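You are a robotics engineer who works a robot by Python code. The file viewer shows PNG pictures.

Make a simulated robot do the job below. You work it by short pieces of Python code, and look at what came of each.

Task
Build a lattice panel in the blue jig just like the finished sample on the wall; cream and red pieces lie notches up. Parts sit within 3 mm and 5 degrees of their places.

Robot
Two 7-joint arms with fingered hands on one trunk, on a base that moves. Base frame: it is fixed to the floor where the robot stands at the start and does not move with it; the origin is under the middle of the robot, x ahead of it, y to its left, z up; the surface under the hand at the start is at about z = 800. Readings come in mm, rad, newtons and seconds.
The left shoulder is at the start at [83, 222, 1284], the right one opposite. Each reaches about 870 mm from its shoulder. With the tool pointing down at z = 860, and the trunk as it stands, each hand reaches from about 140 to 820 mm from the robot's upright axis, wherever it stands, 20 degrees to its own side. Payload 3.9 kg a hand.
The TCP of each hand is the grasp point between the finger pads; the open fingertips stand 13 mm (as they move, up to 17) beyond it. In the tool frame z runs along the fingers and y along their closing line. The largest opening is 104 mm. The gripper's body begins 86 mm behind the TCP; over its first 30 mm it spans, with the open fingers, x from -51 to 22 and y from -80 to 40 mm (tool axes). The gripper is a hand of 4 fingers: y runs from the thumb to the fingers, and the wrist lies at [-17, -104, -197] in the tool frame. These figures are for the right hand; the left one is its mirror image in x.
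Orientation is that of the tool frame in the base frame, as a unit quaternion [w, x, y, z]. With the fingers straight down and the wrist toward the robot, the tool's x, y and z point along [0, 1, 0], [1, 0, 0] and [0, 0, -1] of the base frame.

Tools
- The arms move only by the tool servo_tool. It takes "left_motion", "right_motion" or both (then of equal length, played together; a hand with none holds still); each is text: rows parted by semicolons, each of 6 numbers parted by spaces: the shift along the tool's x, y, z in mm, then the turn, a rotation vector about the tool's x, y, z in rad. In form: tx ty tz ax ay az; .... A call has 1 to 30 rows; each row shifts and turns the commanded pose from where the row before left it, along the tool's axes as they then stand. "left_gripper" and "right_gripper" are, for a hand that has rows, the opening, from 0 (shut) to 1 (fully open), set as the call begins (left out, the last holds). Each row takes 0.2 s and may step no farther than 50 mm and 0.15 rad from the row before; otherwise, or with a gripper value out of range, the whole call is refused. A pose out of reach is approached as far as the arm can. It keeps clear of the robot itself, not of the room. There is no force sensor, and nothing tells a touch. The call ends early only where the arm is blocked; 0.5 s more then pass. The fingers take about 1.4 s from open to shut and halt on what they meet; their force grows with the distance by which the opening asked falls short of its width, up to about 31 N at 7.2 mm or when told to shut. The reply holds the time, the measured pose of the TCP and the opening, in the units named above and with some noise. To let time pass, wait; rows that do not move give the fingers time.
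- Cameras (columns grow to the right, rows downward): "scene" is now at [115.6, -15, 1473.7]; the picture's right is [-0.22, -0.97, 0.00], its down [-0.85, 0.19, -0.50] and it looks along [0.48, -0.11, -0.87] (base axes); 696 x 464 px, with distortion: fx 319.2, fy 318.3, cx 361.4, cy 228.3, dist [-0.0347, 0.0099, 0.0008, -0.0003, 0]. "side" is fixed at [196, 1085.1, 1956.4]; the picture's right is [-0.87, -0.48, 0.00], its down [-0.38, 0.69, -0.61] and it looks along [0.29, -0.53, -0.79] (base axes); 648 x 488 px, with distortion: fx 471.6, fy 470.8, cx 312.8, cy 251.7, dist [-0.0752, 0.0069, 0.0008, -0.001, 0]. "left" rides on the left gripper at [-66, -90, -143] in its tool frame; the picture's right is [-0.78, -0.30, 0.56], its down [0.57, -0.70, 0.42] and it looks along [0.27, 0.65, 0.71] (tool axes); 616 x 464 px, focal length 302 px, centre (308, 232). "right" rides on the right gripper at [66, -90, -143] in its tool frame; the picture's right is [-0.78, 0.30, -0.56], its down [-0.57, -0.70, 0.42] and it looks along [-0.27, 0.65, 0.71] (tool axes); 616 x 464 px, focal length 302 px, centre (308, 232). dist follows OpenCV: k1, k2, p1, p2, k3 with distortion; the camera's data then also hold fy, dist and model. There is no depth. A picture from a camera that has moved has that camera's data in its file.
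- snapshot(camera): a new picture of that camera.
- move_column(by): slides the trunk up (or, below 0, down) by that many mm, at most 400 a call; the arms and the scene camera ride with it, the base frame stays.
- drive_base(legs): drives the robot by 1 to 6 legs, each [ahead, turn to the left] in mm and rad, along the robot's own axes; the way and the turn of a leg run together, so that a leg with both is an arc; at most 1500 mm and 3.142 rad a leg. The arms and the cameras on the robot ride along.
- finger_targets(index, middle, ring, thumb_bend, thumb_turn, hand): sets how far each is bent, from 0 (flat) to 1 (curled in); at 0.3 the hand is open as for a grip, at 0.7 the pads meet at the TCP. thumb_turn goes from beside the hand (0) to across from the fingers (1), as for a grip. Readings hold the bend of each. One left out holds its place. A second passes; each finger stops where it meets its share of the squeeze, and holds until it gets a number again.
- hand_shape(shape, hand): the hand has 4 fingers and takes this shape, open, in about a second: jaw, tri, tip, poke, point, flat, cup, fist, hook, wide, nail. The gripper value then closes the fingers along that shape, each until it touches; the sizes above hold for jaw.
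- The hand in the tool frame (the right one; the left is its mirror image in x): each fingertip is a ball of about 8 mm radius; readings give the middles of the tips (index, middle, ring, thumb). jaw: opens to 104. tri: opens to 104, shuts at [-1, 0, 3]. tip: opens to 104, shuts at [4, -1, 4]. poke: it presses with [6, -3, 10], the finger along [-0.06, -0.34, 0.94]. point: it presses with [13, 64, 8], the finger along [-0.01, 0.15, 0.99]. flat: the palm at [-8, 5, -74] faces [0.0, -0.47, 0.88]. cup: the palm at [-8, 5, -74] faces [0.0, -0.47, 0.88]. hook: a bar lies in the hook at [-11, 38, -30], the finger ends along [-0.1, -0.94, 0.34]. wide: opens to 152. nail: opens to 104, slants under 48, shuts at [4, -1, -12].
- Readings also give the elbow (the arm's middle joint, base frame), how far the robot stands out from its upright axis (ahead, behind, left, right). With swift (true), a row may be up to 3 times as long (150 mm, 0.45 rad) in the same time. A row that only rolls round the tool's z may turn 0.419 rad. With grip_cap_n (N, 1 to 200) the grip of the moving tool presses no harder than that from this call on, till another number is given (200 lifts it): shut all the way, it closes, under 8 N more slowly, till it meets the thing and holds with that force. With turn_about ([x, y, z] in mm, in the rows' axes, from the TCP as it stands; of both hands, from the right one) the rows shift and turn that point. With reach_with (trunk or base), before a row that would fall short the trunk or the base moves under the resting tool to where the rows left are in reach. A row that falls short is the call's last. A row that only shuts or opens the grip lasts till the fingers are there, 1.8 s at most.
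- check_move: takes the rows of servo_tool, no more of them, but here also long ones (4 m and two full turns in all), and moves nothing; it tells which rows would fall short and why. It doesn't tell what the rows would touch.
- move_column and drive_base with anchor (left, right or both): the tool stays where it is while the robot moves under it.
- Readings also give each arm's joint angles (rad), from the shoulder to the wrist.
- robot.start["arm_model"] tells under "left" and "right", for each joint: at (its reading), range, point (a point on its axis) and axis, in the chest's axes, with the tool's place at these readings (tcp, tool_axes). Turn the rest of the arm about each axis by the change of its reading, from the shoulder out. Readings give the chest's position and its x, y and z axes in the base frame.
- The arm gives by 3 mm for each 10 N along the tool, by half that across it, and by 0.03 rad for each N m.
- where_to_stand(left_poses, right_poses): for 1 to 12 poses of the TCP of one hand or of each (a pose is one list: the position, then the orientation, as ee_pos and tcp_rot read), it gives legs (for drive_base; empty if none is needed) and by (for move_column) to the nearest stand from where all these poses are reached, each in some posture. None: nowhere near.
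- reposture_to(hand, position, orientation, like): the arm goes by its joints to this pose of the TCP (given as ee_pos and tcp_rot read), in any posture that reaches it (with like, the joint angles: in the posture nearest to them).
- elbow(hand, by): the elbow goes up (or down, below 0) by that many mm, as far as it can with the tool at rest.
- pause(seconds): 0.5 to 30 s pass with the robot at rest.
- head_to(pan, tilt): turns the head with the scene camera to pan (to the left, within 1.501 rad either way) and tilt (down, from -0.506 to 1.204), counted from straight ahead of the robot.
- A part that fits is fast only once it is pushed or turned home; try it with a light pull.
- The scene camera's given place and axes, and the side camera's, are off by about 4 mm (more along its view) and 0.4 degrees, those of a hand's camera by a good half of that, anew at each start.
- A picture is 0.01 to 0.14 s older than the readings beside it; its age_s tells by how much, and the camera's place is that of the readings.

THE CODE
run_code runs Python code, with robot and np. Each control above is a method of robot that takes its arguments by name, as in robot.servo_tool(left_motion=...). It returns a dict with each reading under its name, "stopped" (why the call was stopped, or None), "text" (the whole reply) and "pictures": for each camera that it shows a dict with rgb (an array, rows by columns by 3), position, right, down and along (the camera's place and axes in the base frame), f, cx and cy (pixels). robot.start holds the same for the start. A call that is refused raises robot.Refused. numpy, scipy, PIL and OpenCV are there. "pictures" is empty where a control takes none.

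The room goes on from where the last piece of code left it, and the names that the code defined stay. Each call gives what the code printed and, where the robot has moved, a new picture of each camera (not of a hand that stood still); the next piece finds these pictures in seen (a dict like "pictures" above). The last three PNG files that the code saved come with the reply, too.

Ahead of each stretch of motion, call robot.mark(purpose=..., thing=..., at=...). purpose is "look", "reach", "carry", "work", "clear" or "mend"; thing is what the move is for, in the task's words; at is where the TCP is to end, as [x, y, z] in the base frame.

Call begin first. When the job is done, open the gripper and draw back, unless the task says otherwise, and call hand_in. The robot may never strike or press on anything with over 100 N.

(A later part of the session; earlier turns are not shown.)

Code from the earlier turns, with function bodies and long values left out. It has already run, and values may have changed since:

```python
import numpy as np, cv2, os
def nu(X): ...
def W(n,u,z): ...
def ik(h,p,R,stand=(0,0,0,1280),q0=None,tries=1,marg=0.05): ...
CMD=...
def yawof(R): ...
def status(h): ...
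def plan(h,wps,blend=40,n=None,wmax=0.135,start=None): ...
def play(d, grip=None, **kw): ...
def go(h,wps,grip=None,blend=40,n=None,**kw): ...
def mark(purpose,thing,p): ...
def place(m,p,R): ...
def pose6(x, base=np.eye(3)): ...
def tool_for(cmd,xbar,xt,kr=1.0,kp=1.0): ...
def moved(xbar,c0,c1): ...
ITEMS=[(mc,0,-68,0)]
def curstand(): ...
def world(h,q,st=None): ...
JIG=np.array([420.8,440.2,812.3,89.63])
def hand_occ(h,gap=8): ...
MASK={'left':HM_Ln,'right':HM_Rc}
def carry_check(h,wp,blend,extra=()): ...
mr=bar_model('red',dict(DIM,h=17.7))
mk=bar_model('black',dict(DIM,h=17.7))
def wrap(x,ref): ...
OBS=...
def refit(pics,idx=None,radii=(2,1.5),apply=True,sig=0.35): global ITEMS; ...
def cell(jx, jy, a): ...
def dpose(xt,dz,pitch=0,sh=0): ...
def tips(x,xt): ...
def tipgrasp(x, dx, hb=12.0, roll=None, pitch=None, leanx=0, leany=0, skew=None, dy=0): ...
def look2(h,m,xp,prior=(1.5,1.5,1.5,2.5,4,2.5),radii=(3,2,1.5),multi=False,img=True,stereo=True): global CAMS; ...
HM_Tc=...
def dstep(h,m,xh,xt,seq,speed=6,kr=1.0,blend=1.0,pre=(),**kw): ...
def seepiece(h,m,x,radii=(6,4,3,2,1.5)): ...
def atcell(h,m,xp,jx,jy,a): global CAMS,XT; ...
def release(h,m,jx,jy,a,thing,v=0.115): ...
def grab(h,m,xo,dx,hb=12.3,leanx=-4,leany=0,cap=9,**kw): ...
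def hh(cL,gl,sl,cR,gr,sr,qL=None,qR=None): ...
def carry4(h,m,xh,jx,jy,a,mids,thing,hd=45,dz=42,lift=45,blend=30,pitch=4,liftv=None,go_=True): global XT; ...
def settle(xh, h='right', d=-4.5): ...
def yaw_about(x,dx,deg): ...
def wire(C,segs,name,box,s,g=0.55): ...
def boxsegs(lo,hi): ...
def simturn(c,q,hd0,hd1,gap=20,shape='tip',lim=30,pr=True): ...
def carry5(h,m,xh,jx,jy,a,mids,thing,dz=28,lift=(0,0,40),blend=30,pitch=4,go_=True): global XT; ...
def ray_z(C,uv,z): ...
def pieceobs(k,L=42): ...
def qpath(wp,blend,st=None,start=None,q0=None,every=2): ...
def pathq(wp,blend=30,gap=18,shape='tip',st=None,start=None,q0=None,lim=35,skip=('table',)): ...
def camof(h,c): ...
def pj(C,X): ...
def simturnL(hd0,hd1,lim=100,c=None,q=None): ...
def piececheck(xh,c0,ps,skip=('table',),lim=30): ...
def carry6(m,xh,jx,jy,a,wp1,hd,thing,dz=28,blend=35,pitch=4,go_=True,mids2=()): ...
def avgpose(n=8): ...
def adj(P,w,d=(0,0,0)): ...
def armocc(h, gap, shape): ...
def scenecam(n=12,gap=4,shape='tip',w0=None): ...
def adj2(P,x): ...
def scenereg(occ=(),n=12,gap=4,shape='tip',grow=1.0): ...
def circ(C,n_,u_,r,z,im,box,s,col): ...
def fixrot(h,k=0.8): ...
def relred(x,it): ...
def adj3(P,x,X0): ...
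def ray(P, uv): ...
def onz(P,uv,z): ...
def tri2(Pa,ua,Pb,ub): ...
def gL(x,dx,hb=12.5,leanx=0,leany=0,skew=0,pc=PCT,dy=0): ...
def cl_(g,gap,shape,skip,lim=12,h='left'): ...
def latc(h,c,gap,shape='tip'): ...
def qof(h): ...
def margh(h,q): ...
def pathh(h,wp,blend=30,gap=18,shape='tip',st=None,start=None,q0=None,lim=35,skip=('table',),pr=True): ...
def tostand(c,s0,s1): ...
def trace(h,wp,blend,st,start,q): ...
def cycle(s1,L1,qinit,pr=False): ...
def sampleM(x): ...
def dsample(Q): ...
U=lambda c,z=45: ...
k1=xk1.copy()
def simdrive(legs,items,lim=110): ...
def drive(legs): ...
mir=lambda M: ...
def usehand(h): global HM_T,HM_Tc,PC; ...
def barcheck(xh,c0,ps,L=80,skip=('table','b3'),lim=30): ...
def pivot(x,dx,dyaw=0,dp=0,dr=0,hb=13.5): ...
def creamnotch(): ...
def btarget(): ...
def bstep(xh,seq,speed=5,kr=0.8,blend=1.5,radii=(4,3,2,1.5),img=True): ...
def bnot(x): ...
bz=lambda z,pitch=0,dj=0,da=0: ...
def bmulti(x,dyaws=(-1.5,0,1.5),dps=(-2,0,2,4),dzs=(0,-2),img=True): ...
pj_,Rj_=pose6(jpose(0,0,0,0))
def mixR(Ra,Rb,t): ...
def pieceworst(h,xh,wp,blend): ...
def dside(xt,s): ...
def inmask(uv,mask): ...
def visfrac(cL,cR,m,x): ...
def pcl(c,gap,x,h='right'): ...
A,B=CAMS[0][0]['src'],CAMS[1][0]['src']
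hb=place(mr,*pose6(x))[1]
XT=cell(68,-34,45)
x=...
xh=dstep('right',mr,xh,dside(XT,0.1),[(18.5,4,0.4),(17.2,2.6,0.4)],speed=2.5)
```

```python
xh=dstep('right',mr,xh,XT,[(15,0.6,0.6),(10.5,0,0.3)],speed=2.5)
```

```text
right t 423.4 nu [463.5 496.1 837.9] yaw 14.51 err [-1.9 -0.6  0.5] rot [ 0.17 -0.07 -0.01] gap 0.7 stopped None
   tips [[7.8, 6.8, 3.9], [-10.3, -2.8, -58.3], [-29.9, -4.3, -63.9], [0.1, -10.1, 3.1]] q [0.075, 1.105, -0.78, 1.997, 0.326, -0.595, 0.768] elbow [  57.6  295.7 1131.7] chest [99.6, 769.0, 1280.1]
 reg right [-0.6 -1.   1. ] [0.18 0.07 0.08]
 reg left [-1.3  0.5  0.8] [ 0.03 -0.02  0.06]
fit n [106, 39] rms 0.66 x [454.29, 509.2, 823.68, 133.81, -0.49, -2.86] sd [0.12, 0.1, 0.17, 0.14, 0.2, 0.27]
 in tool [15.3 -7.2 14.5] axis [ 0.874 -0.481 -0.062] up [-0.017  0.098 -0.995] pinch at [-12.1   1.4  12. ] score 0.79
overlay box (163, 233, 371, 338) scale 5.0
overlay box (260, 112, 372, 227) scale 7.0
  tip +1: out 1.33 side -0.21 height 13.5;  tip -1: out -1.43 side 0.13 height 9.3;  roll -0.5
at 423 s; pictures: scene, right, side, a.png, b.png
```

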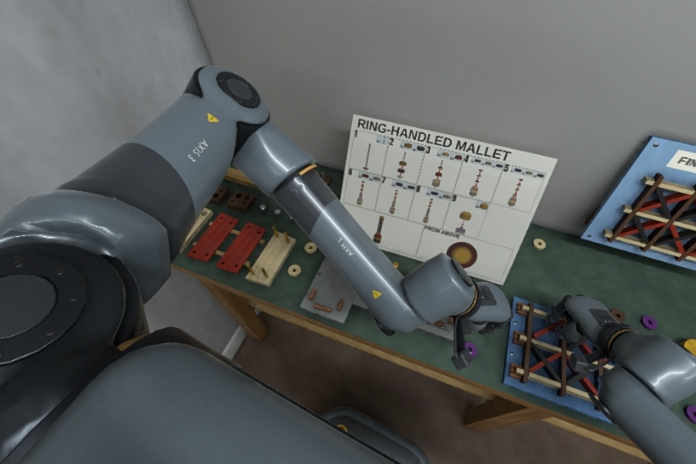

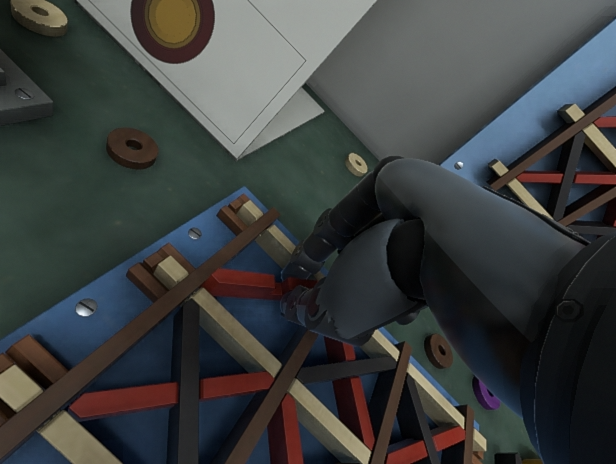

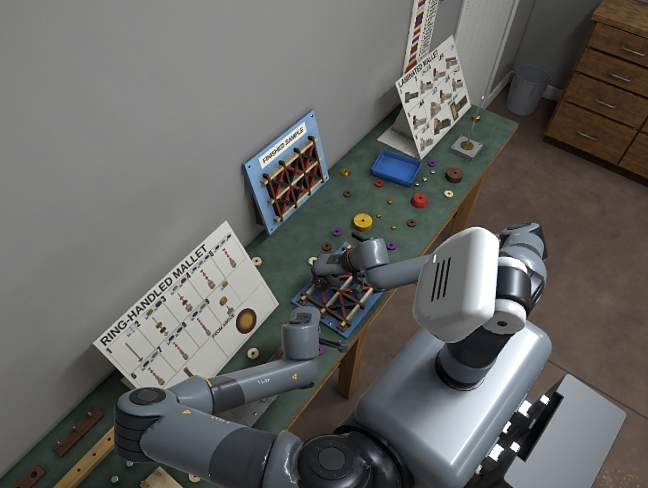

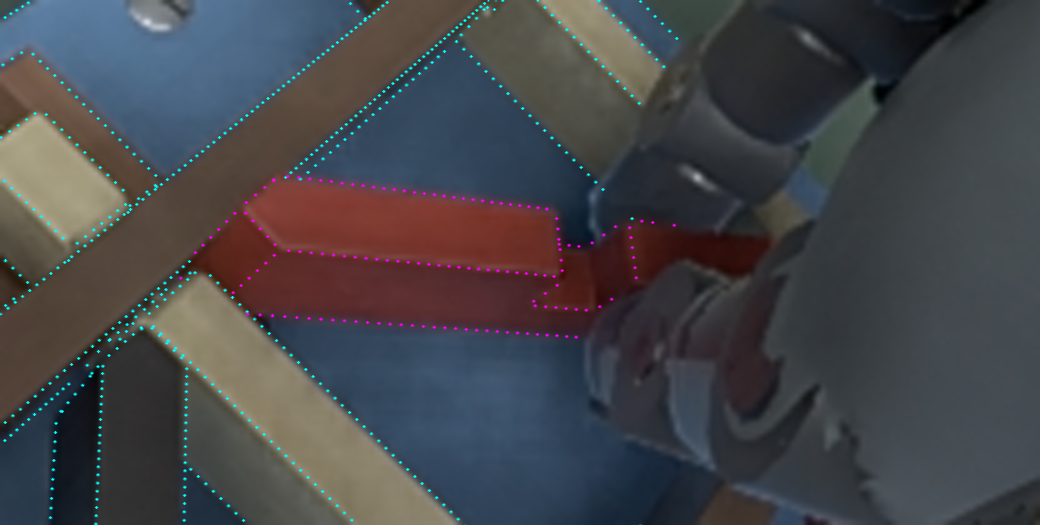

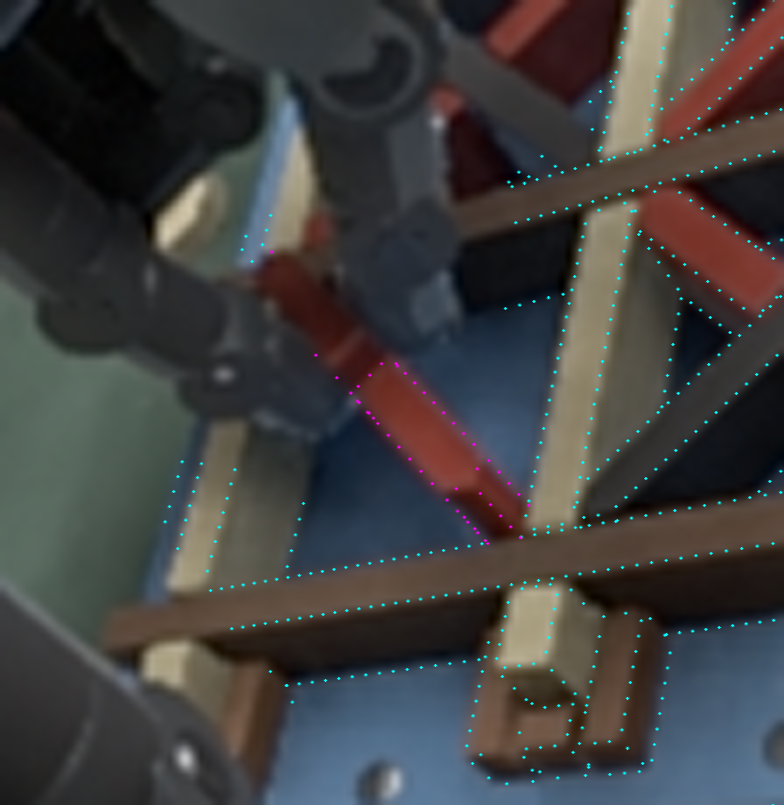

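```python
x=release('right',mr,68,-34,45,'red piece',v=0.125)
```

```text
right t 424.9 nu [463.4 496.3 838. ] yaw 14.52 err [-2.  -0.4  0.6] rot [ 0.1  -0.15 -0.01] gap 11.0 stopped None
   tips [[7.9, 13.1, 5.0], [-10.9, -3.9, -46.7], [-29.9, -6.8, -54.5], [-0.4, -15.3, 3.5]] q [0.075, 1.103, -0.78, 1.997, 0.325, -0.595, 0.768] elbow [  55.2  295.4 1131.1] chest [99.5, 769.2, 1280.1]
 reg right [-0.8 -0.9  0.8] [0.18 0.05 0.1 ]
 reg left [-1.2  0.6  0.8] [ 0.03 -0.02  0.06]
fit n [89, 25] rms 0.70 x [455.43, 508.52, 812.0, 133.81, 0.01, -0.71] sd [0.19, 0.15, 0.2, 0.17, 0.42, 0.35]
 in tool [13.8 -7.1 26. ] axis [ 0.874 -0.485 -0.026] up [ 0.019  0.087 -0.996] pinch at [-10.9   1.8  22.9] score 0.81
overlay box (158, 242, 363, 342) scale 5.0
overlay box (265, 117, 378, 233) scale 7.0
  tip +1: out 0.09 side -0.56 height 0.2;  tip -1: out -0.10 side -0.21 height -0.8;  roll 0.0
at 425 s; pictures: scene, right, side, a.png, b.png
```

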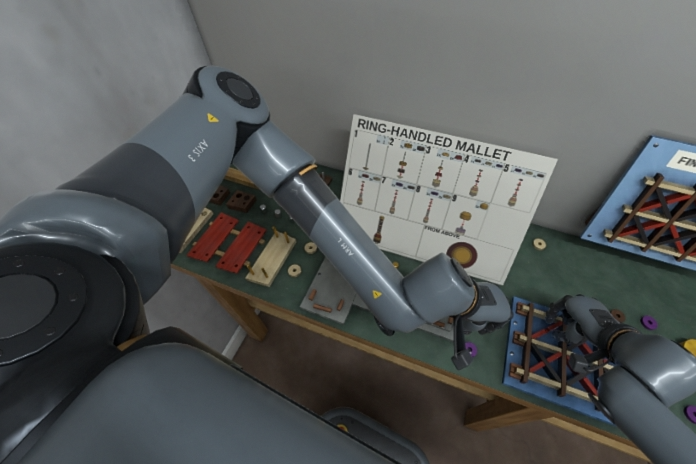

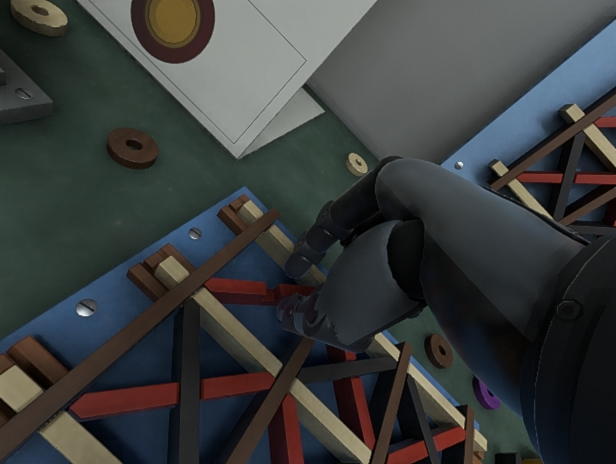

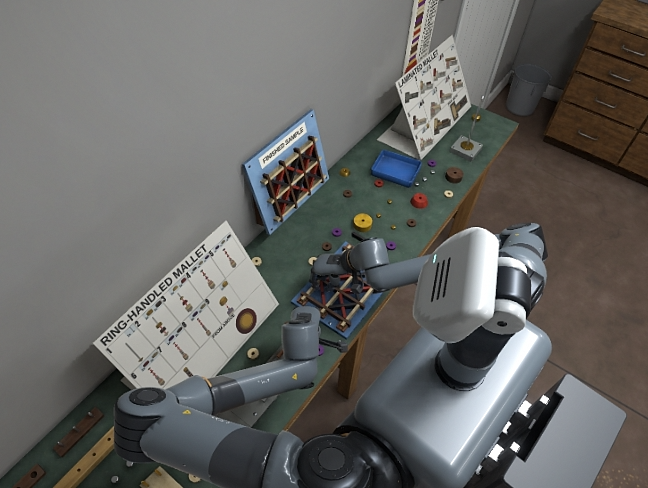

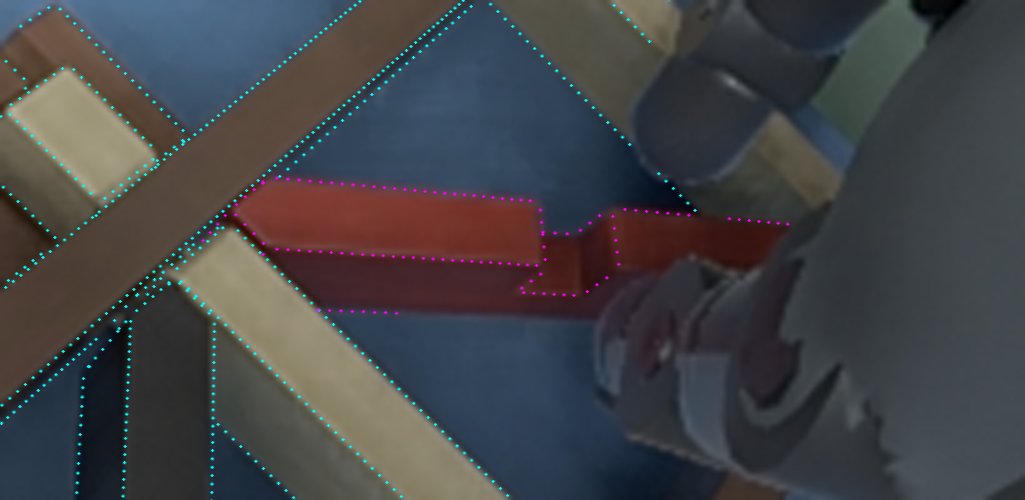

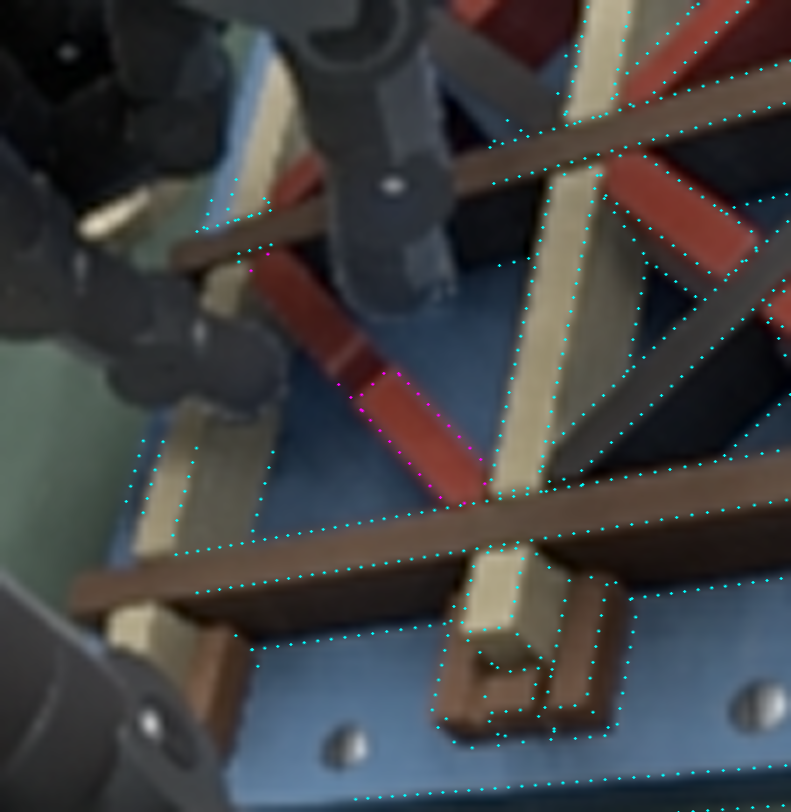

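```python
q_=Rj_.T@(pose6(x)[0]-pj_); print(q_,x[3]-JIG[3])
ITEMS.append((mr,round(q_[0],1),round(q_[1],1),round(x[3]-JIG[3],1))); print(len(ITEMS),ITEMS[-1][1:])
OBS.pop('k1',None); xtF=cell(68,-34,135)
for dx in (15.5,14.5,-15.5):
  for lx in (-4,0):
    g=tipgrasp(k1,dx,12.3,leanx=lx); print(dx,lx,nu(g[0]),round(yawof(g[1])),cl_(g,17,'tip',('table',),lim=30,h='right'),latc('right',g,17),pcl(g,17,k1))
    for z in (10,6):
        c=tipgrasp(dpose(xtF,z),dx,11.5,leanx=lx); print('    cell',z,round(yawof(c[1])),latc('right',c,1),latc('right',c,9.5),hh(CMD['left'],11,'tip',c,1,'tip'),visfrac(CMD['left'],c,mk,dpose(xtF,z)))
```

```text
[ 68.53826483 -34.18524644  -0.30251199] 44.176942693261225
18 (np.float64(68.5), np.float64(-34.2), np.float64(44.2))
cell 68 -34 diag 85.36 vs nominal [0.06 0.19 0.72]
15.5 -4 [467.2 265.6 815.9] 64 {'yellow': (25.8, 'ring')} {'index': 12.0, 'middle': 31.8, 'thumb': 45.1} ({'index': 5.1, 'thumb': 3.2}, 3.1)
    cell 10 110 {'index': 3.6, 'middle': 28.7, 'thumb': 3.4} {'index': 2.3, 'middle': 28.7, 'thumb': 0.8} (102.7, 'index', 'middle') .####..##
    cell 6 110 {'index': 3.1, 'middle': 24.7, 'thumb': 1.4} {'index': 1.6, 'middle': 24.7, 'thumb': -1.3} (103.4, 'index', 'middle') .####..##
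15.5 0 [467.2 265.9 815.9] 64 {'yellow': (27.1, 'thumb')} {'index': 11.1, 'middle': 29.4, 'thumb': 45.1} ({'index': 5.0, 'thumb': 3.2}, 3.3)
    cell 10 110 {'index': 3.4, 'middle': 27.7, 'thumb': 3.7} {'index': 2.0, 'middle': 27.7, 'thumb': 1.2} (97.5, 'index', 'middle') .####..##
    cell 6 110 {'index': 3.1, 'middle': 23.7, 'thumb': 2.2} {'index': 1.6, 'middle': 23.7, 'thumb': -0.2} (98.2, 'index', 'middle') .####..##
14.5 -4 [468.2 265.6 815.9] 64 {'yellow': (25.5, 'thumb')} {'index': 12.0, 'middle': 31.8, 'thumb': 45.1} ({'index': 5.1, 'thumb': 3.2}, 3.1)
    cell 10 110 {'index': 2.7, 'middle': 28.8, 'thumb': 2.5} {'index': 1.4, 'middle': 28.8, 'thumb': 1.5} (102.5, 'index', 'middle') .####..##
    cell 6 110 {'index': 2.1, 'middle': 24.8, 'thumb': 1.8} {'index': 0.6, 'middle': 24.8, 'thumb': -0.8} (103.2, 'index', 'middle') .####..##
14.5 0 [468.2 265.9 815.9] 64 {'yellow': (26.3, 'thumb')} {'index': 11.1, 'middle': 29.4, 'thumb': 45.1} ({'index': 5.0, 'thumb': 3.2}, 3.3)
    cell 10 110 {'index': 2.4, 'middle': 27.8, 'thumb': 2.7} {'index': 1.0, 'middle': 27.8, 'thumb': 1.9} (97.2, 'index', 'middle') .####..##
    cell 6 110 {'index': 2.1, 'middle': 23.9, 'thumb': 1.8} {'index': 0.6, 'middle': 23.9, 'thumb': 0.3} (98.0, 'index', 'middle') .####..##
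-15.5 -4 [498.2 265.4 815.9] 64 {'yellow': (3.1, 'thumb')} {'index': 12.1, 'middle': 33.5, 'thumb': 45.2} ({'index': 5.1, 'thumb': 3.2}, 3.1)
    cell 10 110 {'index': 4.0, 'middle': 28.3, 'thumb': 2.9} {'index': 0.7, 'middle': 28.3, 'thumb': 1.5} (94.2, 'index', 'index') .#.######
    cell 6 110 {'index': 2.7, 'middle': 24.3, 'thumb': 2.2} {'index': 0.0, 'middle': 24.3, 'thumb': 0.7} (94.9, 'index', 'index') .#.######
-15.5 0 [498.2 265.6 815.9] 64 {'yellow': (4.1, 'thumb')} {'index': 11.2, 'middle': 31.3, 'thumb': 45.2} ({'index': 5.0, 'thumb': 3.2}, 3.3)
    cell 10 110 {'index': 3.8, 'middle': 27.3, 'thumb': 3.2} {'index': 0.4, 'middle': 27.3, 'thumb': 1.8} (89.0, 'index', 'index') ...######
    cell 6 110 {'index': 2.0, 'middle': 23.3, 'thumb': 2.3} {'index': -0.7, 'middle': 23.3, 'thumb': 0.8} (89.7, 'index', 'index') ...######
at 425 s; pictures: none, as the robot has not moved
```

```python
g=tipgrasp(k1,15.2,12.5,leanx=-2); c0=CMD['right']; hv=(g[0]+[0,0,27],g[1])
wp=[(c0[0]+[0,0,36],c0[1],15),(W(466,400,880),mixR(c0[1],g[1],0.45),40),(hv[0]+[0,0,28],g[1],35),(hv[0],hv[1],15)]
q=pathh('right',wp,blend=25,gap=17,lim=45); print(carry_check('right',wp,25,[g]))
ps=plan('right',wp,25); q=qof('right'); st=curstand()
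for p,R in ps:
    e,q=ik('right',p,R,st,q0=q); print(nu(p).round(),round(yawof(R)),np.round(q,2),round(margh('right',q).min(),2),nu(world('right',q,st)[2][3]).round(),latc('right',(p,R),17))
cF=tipgrasp(dpose(xtF,28,-4),15.2,12,leanx=-2)
wp2=[(g[0]+[0,0,45],g[1],15),(cF[0]+[0,0,18],cF[1],40),(cF[0],cF[1],15)]
pathh('right',wp2,blend=25,gap=1,start=g,q0=q,lim=45); print(carry_check('right',wp+[(g[0],g[1],30)]+wp2,25))
```

```text
12 rows q [ 0.6   1.21 -0.88  1.07  2.21 -1.13 -1.61] marg 0.43 dq 0.67 e 0.3 |q6|min 0.29 elbow [ 155.  286. 1202.] {'yellow': (32.1, 'thumb')}
12 every row is in reach
True
[465. 497. 844.] 15 [ 0.08  1.11 -0.78  2.01  0.33 -0.61  0.77] 0.5 [  58.  294. 1136.] {'index': 4.7, 'middle': 35.9, 'thumb': 7.0}
[465. 497. 858.] 15 [ 0.08  1.15 -0.77  2.05  0.36 -0.63  0.78] 0.46 [  58.  290. 1145.] {'index': 17.8, 'middle': 49.8, 'thumb': 18.3}
[466. 482. 874.] 18 [ 0.12  1.25 -0.77  2.08  0.48 -0.57  0.71] 0.43 [  62.  277. 1173.] {'index': 33.5, 'middle': 65.8, 'thumb': 31.3}
[466. 452. 876.] 25 [ 0.23  1.4  -0.88  2.04  0.75 -0.41  0.48] 0.47 [  74.  264. 1216.] {'index': 35.4, 'middle': 67.9, 'thumb': 33.8}
[466. 421. 878.] 32 [ 0.47  1.52 -1.09  2.    1.23 -0.29  0.05] 0.51 [  93.  259. 1259.] {'index': 37.9, 'middle': 69.9, 'thumb': 35.8}
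[466. 389. 879.] 39 [ 0.58  1.53 -1.11  1.88  1.87 -0.39 -0.62] 0.63 [ 104.  260. 1272.] {'index': 37.4, 'middle': 70.2, 'thumb': 36.6}
[466. 356. 877.] 46 [ 0.53  1.49 -0.99  1.71  2.12 -0.58 -1.  ] 0.74 [ 106.  261. 1260.] {'index': 36.4, 'middle': 68.2, 'thumb': 34.5}
[467. 324. 875.] 53 [ 0.52  1.43 -0.92  1.54  2.22 -0.78 -1.23] 0.64 [ 114.  264. 1246.] {'index': 33.1, 'middle': 65.9, 'thumb': 39.0}
[467. 292. 873.] 59 [ 0.55  1.36 -0.89  1.34  2.24 -0.97 -1.42] 0.62 [ 128.  270. 1231.] {'index': 35.0, 'middle': 65.5, 'thumb': 52.8}
[468. 267. 864.] 64 [ 0.59  1.27 -0.87  1.15  2.23 -1.12 -1.56] 0.63 [ 147.  279. 1216.] {'index': 40.3, 'middle': 66.3, 'thumb': 63.5}
[468. 266. 850.] 64 [ 0.6   1.23 -0.88  1.09  2.22 -1.13 -1.59] 0.64 [ 153.  284. 1206.] {'index': 30.1, 'middle': 54.9, 'thumb': 55.3}
[468. 266. 843.] 64 [ 0.6   1.21 -0.88  1.07  2.21 -1.13 -1.61] 0.65 [ 155.  286. 1202.] {'index': 26.0, 'middle': 49.6, 'thumb': 51.9}
   11 rows q [ 0.78  1.05 -1.07  1.56  1.94 -1.29 -1.55] marg 0.64 dq 0.12 e 0.1 |q6|min 1.13 elbow [ 207.  316. 1192.] {'yellow': (28.7, 'thumb')}
21 every row is in reach
True
at 425 s; pictures: scene, side
```

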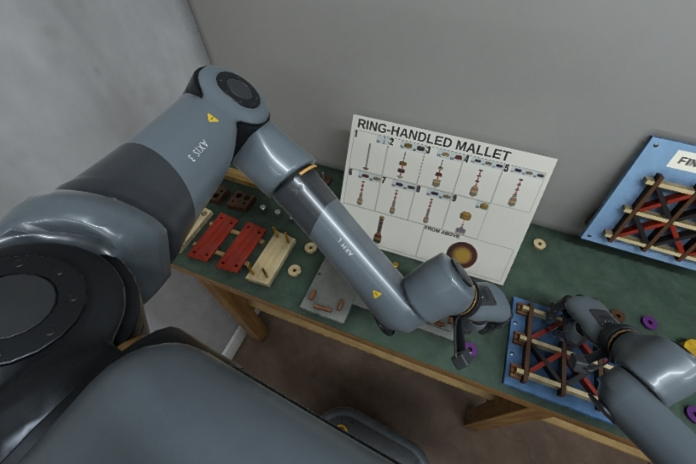

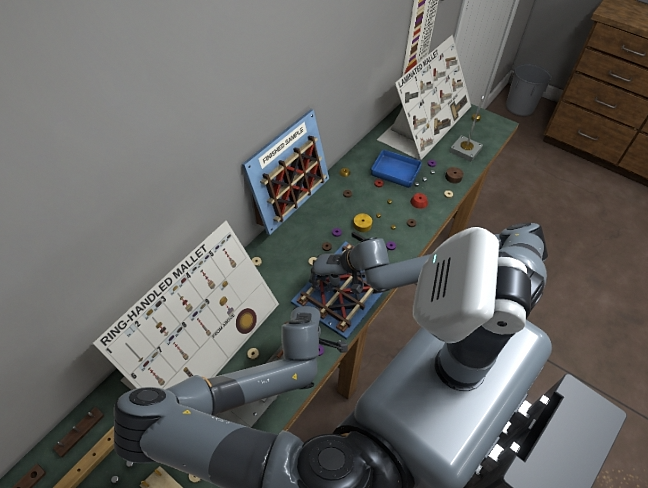

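```python
wp=[(c0[0]+[0,0,38],c0[1],15),(W(466,400,885),mixR(c0[1],g[1],0.45),26),(hv[0]+[0,0,30],g[1],30),(hv[0],hv[1],15)]
ps=plan('right',wp,25)
mark('clear','red piece',c0[0]+[0,0,38]); play({'right':ps[:3]})
mark('reach','black piece',g[0]); play({'right':ps[3:]},{'right':0.175}); status('right')
k1n=seepiece('right',mk,k1); print(k1n)
```

```text
right t 428.5 nu [467.  266.5 841. ] yaw 64.56 err [-0.6  0.7 -2.1] rot [ 0.43 -0.08  0.09] gap 16.0 stopped None
   tips [[8.2, 15.8, 5.3], [-11.0, -3.8, -46.3], [-30.0, -6.6, -53.5], [-0.7, -17.6, 2.5]] q [0.555, 1.185, -0.799, 1.066, 2.161, -1.155, -1.595] elbow [ 152.7  284.6 1192.2] chest [99.4, 768.9, 1280.5]
fit n [64] rms 0.50 x [479.66, 265.58, 800.2, 179.63] sd [0.15, 0.16, 0.29, 0.26]
overlay box (169, 231, 395, 370) scale 4.0
 moved [ 1.  -0.5 -0.1  0.1  0.   0. ]
 pinch at [16.3 -1.  38.4]
[479.66057945 265.57870758 800.19974056 179.63021723   0.
   0.        ]
at 428 s; pictures: scene, right, side, a.png
```

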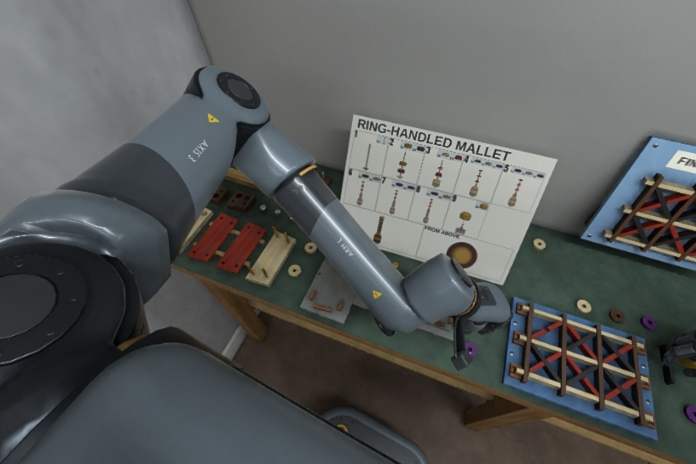

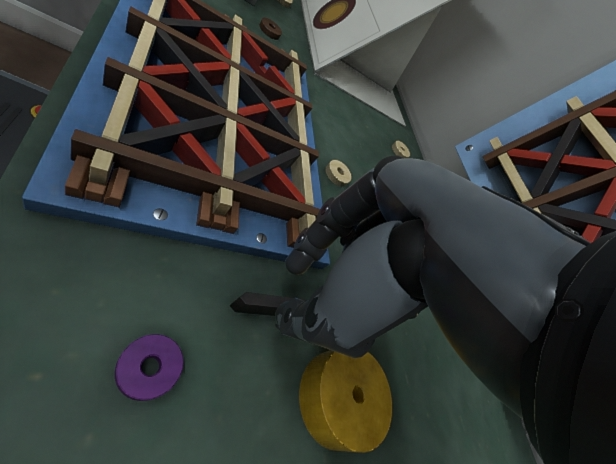

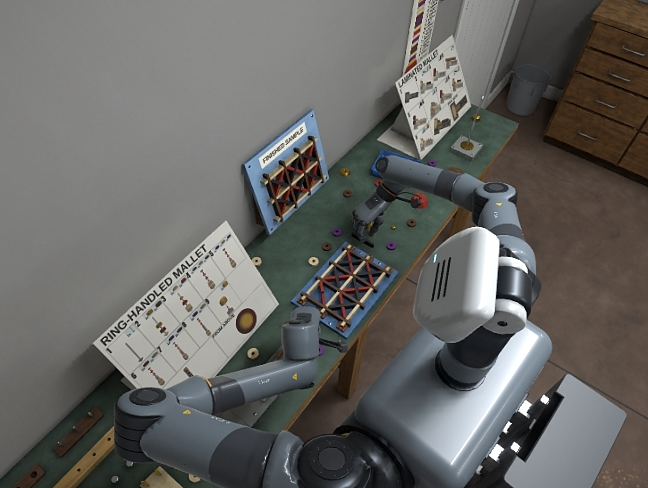

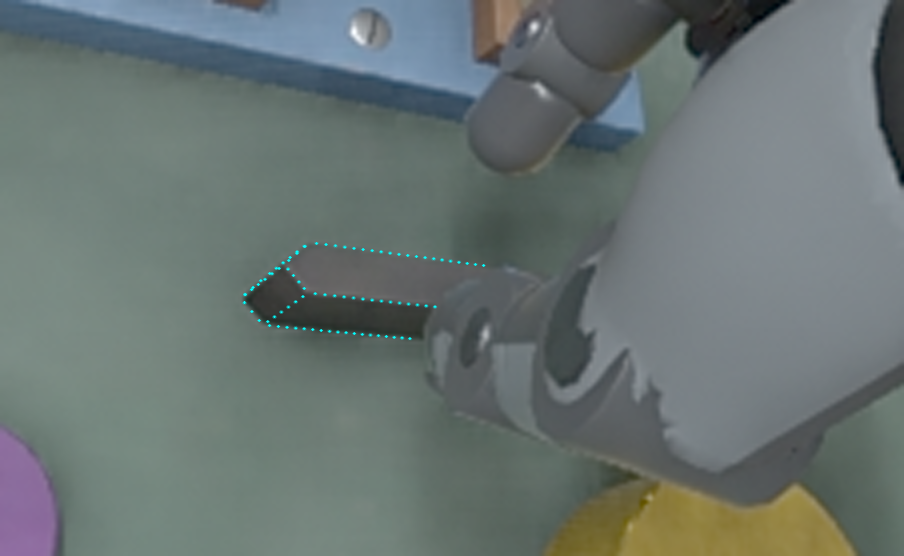

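```python
xh=grab('right',mk,k1n,15.0,hb=13.0,leanx=-2,dy=0.3); print(xh)
```

```text
right t 429.7 nu [466.9 266.7 816. ] yaw 64.59 err [-1.8  1.8 -0.6] rot [ 0.2  -0.01 -0.02] gap 16.0 stopped None
   tips [[8.2, 15.8, 5.3], [-11.0, -3.8, -46.3], [-30.0, -6.6, -53.5], [-0.7, -17.6, 2.5]] q [0.567, 1.103, -0.796, 0.953, 2.131, -1.166, -1.649] elbow [ 163.6  299.4 1174.5] chest [99.5, 768.9, 1280.4]
fit n [75] rms 0.55 x [478.54, 265.63, 799.81, 179.4, 0.1, 0.3] sd [0.23, 0.21, 0.46, 0.22, 0.25, 0.26]
 pinch at [14.4 -0.2 12.9] axis [ 0.907 -0.421  0.005] up [ 0.022  0.037 -0.999] score 0.83
overlay box (202, 225, 397, 360) scale 5.0
 moved [-1.1  0.1 -0.5 -0.2  0.1  0.3]
right t 431.2 nu [466.9 266.3 815.6] yaw 64.59 err [-1.8  1.4 -1. ] rot [ 0.2  -0.01 -0.02] gap 4.2 stopped None
   tips [[7.0, 6.9, 4.1], [-11.1, -3.1, -52.6], [-29.7, -7.5, -59.5], [-2.1, -11.3, 1.5]] q [0.569, 1.101, -0.796, 0.949, 2.131, -1.166, -1.651] elbow [ 167.3  300.2 1173.3] chest [99.5, 768.9, 1280.4]
   [ 0.8  49.85] [479.86 267.27 799.86 182.62   1.23   0.09]
   [ 0.8  49.84] [479.83 267.32 799.84 182.74   1.25   0.03]
   [ 0.8  49.83] [479.88 267.25 799.84 182.58   1.27   0.11]
fit n [56] rms 0.54 x [479.88, 267.35, 799.76, 182.71, 1.29, 0.07] sd [0.32, 0.31, 0.64, 0.41, 0.3, 0.47]
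 pinch at [15.8  1.  12.7] axis [ 0.881 -0.472 -0.002] up [ 0.028  0.056 -0.998] score 0.80
overlay box (204, 225, 397, 355) scale 5.0
[480.42081906 266.91566206 800.64197332 182.71360813   1.2855076
   0.06687619]
at 431 s; pictures: scene, right, side, a.png
```

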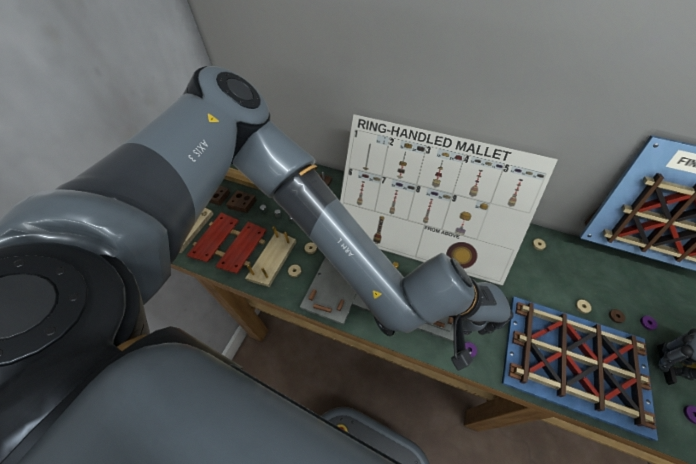

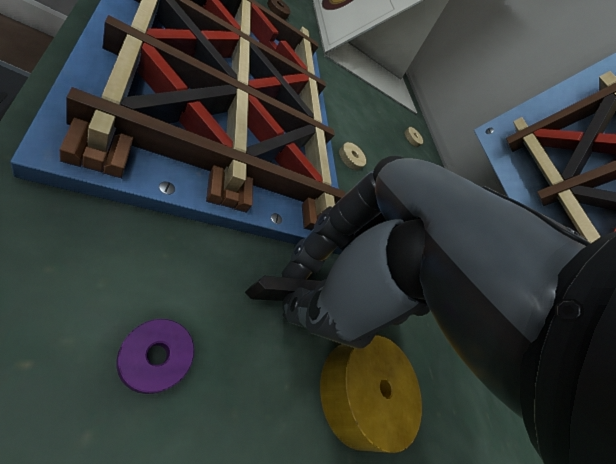

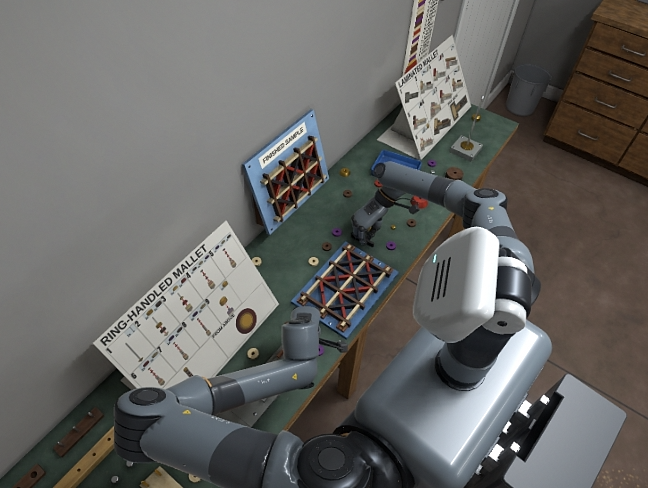

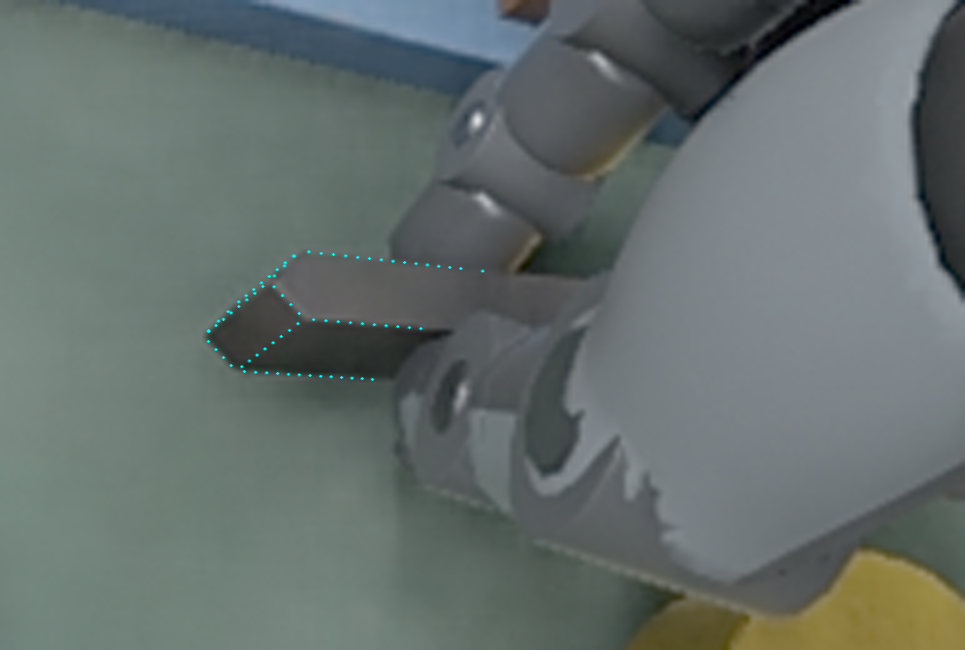

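```python
xs_=settle(xh,'right',-2.0); c0=CMD['right']
XT=cell(68,-34,135); xt=dpose(XT,28,-4,1); hov=tool_for(c0,xs_,xt)
wp=[(c0[0]+W(0,0,50),c0[1],15),(W(455,400,885),mixR(c0[1],hov[1],0.6),45),(hov[0]+[0,0,16],hov[1],40),(hov[0],hov[1],15)]
pathh('right',wp,blend=25,gap=1,lim=45); pieceworst('right',xs_,wp,25)
ps=plan('right',wp,25); print([round(min(pose6(moved(xs_,c0,c))[0][2]-830.3,99)) for c in ps],[round(nu(c[0])[1]) for c in ps],min(hh(CMD['left'],11,'tip',c,1,'tip')[0] for c in ps))
assert carry_check('right',wp,25,[(hov[0]-[0,0,22],hov[1])])
mark('carry','black piece',hov[0]-[0,0,22]); go('right',wp,blend=25)
MASK['right']=HM_Tc
x=look2('right',mk,wrap(moved(xs_,c0,CMD['right']),xt),multi=True); tips(x,XT)
```

```text
cell 68 -34 diag 85.36 vs nominal [0.06 0.19 0.72]
   11 rows q [ 0.72  1.03 -0.99  1.54  1.91 -1.34 -1.53] marg 0.66 dq 0.12 e 0.1 |q6|min 1.16 elbow [ 201.  317. 1180.] {'yellow': (27.4, 'thumb')}
 piece {'yellow': 23.5}
[-23, -8, 8, 24, 29, 34, 37, 33, 29, 17, 10] [265, 265, 266, 291, 328, 365, 402, 440, 478, 499, 499] 96.9
11 every row is in reach
right t 433.9 nu [447.8 498.1 857.8] yaw 109.26 err [-0.6 -0.6  0.8] rot [ 0.3  -0.31  0.15] gap 3.0 stopped None
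   tips [[7.0, 6.9, 4.1], [-10.4, -1.6, -56.8], [-29.5, -4.9, -64.3], [-0.5, -9.8, 1.9]] q [0.714, 1.03, -0.974, 1.55, 1.911, -1.344, -1.536] elbow [ 201.1  317.6 1180. ] chest [99.1, 767.7, 1279.2]
 reg right [ 0.6 -0.9  0.3] [0.05 0.24 0.15]
 reg left [-1.3  0.4  0.7] [ 0.03 -0.02  0.08]
   [ 0.66 89.74] [452.84 504.59 842.03 224.73   0.74  -5.59]
   [ 0.67 86.14] [452.44 505.54 842.45 225.35  -1.18  -4.82]
   [ 0.67 85.8 ] [452.45 505.52 842.43 225.3   -1.17  -4.87]
fit n [52, 58] rms 0.72 x [452.45, 505.5, 842.43, 225.3, -1.14, -4.88] sd [0.12, 0.16, 0.14, 0.29, 0.3, 0.25]
 in tool [-7.8  5.8 14.6] axis [ 0.9   -0.435 -0.021] up [-0.001  0.046 -0.999] pinch at [13.8  1.8 11. ] score 0.66
overlay box (208, 236, 402, 342) scale 5.0
overlay box (241, 83, 374, 224) scale 7.0
  tip +1: out 3.75 side -0.18 height 33.7;  tip -1: out -4.05 side -0.12 height 26.6;  roll -1.1
at 434 s; pictures: scene, right, side, a.png, b.png
```

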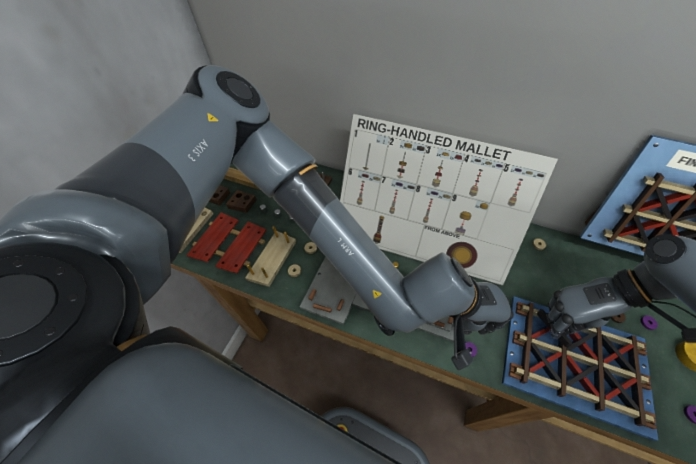

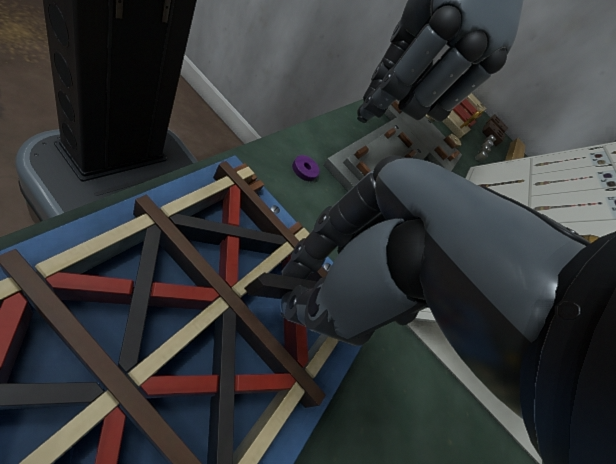

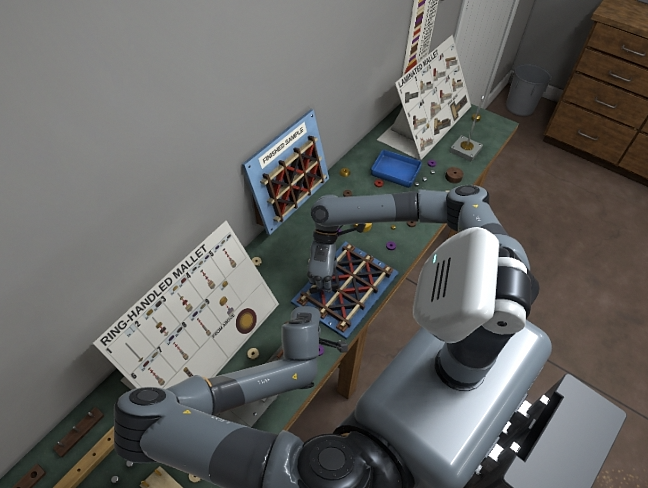

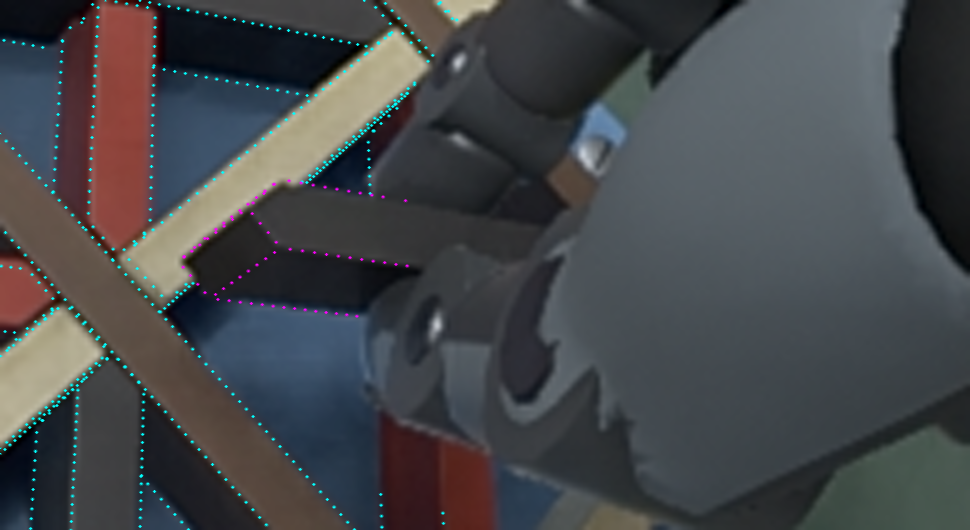

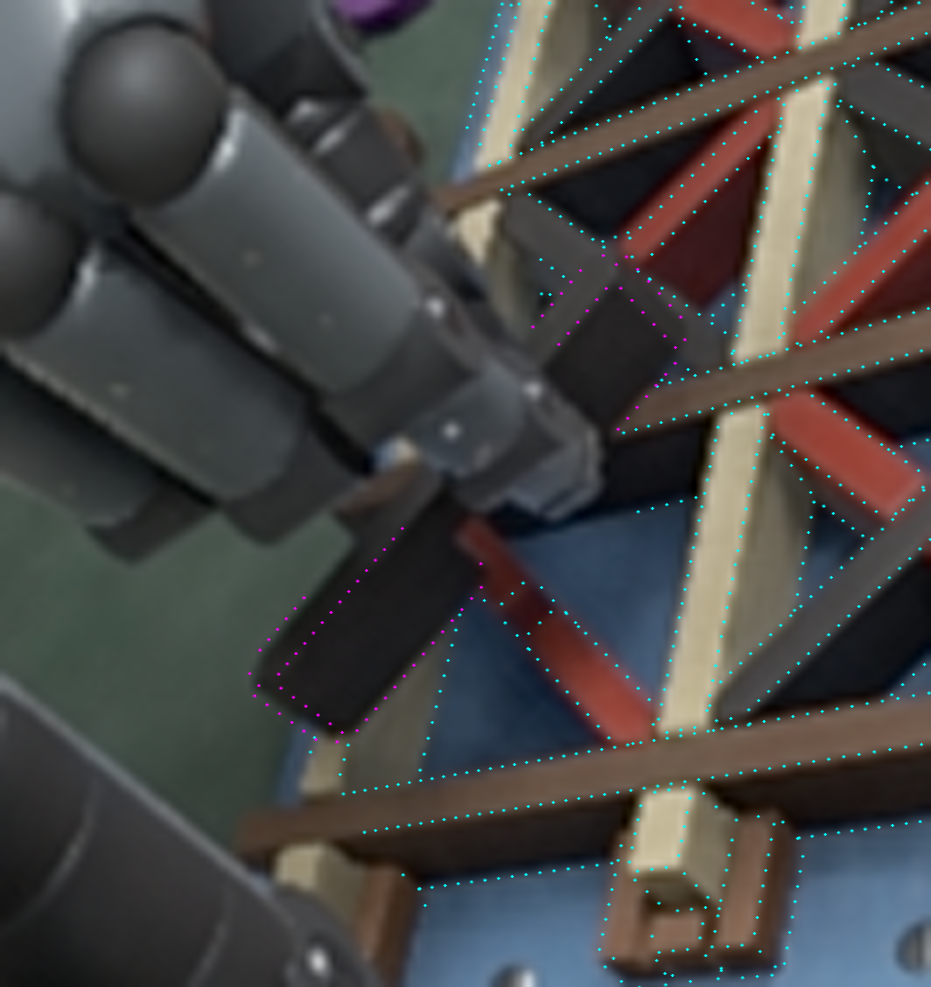

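```python
xh=look2('right',mk,x,radii=(2,1.5),img=False); tips(xh,XT)
for z in (10,8,6):
    c=tool_for(CMD['right'],xh,dpose(XT,z,0,0)); cc=(c[0]+W(0,-1.5,1.1),c[1]); print(z,latc('right',cc,2),latc('right',cc,9.5))
xh=dstep('right',mk,xh,XT,[(24,-4,1.2),(18.8,-4,1.2)],speed=4); relred(xh,ITEMS[17])
```

```text
reg right [ 0.6 -0.9  0.3] [0.05 0.24 0.15]
 reg left [-1.3  0.4  0.7] [ 0.03 -0.02  0.07]
fit n [52, 59] rms 0.75 x [452.44, 505.55, 842.47, 225.35, -1.2, -4.8] sd [0.11, 0.15, 0.14, 0.29, 0.29, 0.24]
 in tool [-7.8  5.8 14.6] axis [ 0.9   -0.436 -0.02 ] up [-0.     0.044 -0.999] pinch at [13.8  1.9 11. ] score 0.67
  tip +1: out 3.73 side -0.19 height 33.7;  tip -1: out -4.02 side -0.20 height 26.7;  roll -1.2
10 {'index': 1.9, 'middle': 28.8, 'thumb': 2.3} {'index': 0.5, 'middle': 28.8, 'thumb': 0.6}
8 {'index': 1.4, 'middle': 26.8, 'thumb': 1.7} {'index': -0.1, 'middle': 26.8, 'thumb': -0.1}
6 {'index': 1.3, 'middle': 24.9, 'thumb': 1.3} {'index': -0.2, 'middle': 24.9, 'thumb': -1.1}
right t 435.0 nu [449.  500.9 844.8] yaw 109.29 err [-1.   0.3 -0.8] rot [0.51 0.1  0.08] gap 3.0 stopped None
   tips [[7.0, 6.9, 4.1], [-10.4, -1.6, -56.8], [-29.5, -4.9, -64.3], [-0.5, -9.8, 1.9]] q [0.702, 1.011, -0.979, 1.536, 1.888, -1.318, -1.553] elbow [ 198.1  317.6 1170.7] chest [99.6, 767.9, 1279.2]
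 reg right [ 1.  -1.5 -0.2] [0.05 0.25 0.11]
 reg left [-1.2  0.5  0.8] [ 0.03 -0.02  0.07]
fit n [53, 50] rms 0.72 x [454.49, 506.48, 830.54, 225.04, -0.33, -4.35] sd [0.13, 0.15, 0.15, 0.3, 0.3, 0.26]
 in tool [-7.   5.2 14.2] axis [ 0.902 -0.432 -0.023] up [-0.003  0.048 -0.999] pinch at [12.9  1.7 10.6] score 0.65
overlay box (207, 236, 401, 342) scale 5.0
overlay box (246, 92, 378, 230) scale 7.0
  tip +1: out 1.65 side 0.39 height 21.4;  tip -1: out -1.89 side 0.84 height 15.1;  roll -0.3
  red centre in black frame: along -3.46 side -0.64; angle 91.2
at 435 s; pictures: scene, right, side, a.png, b.png
```

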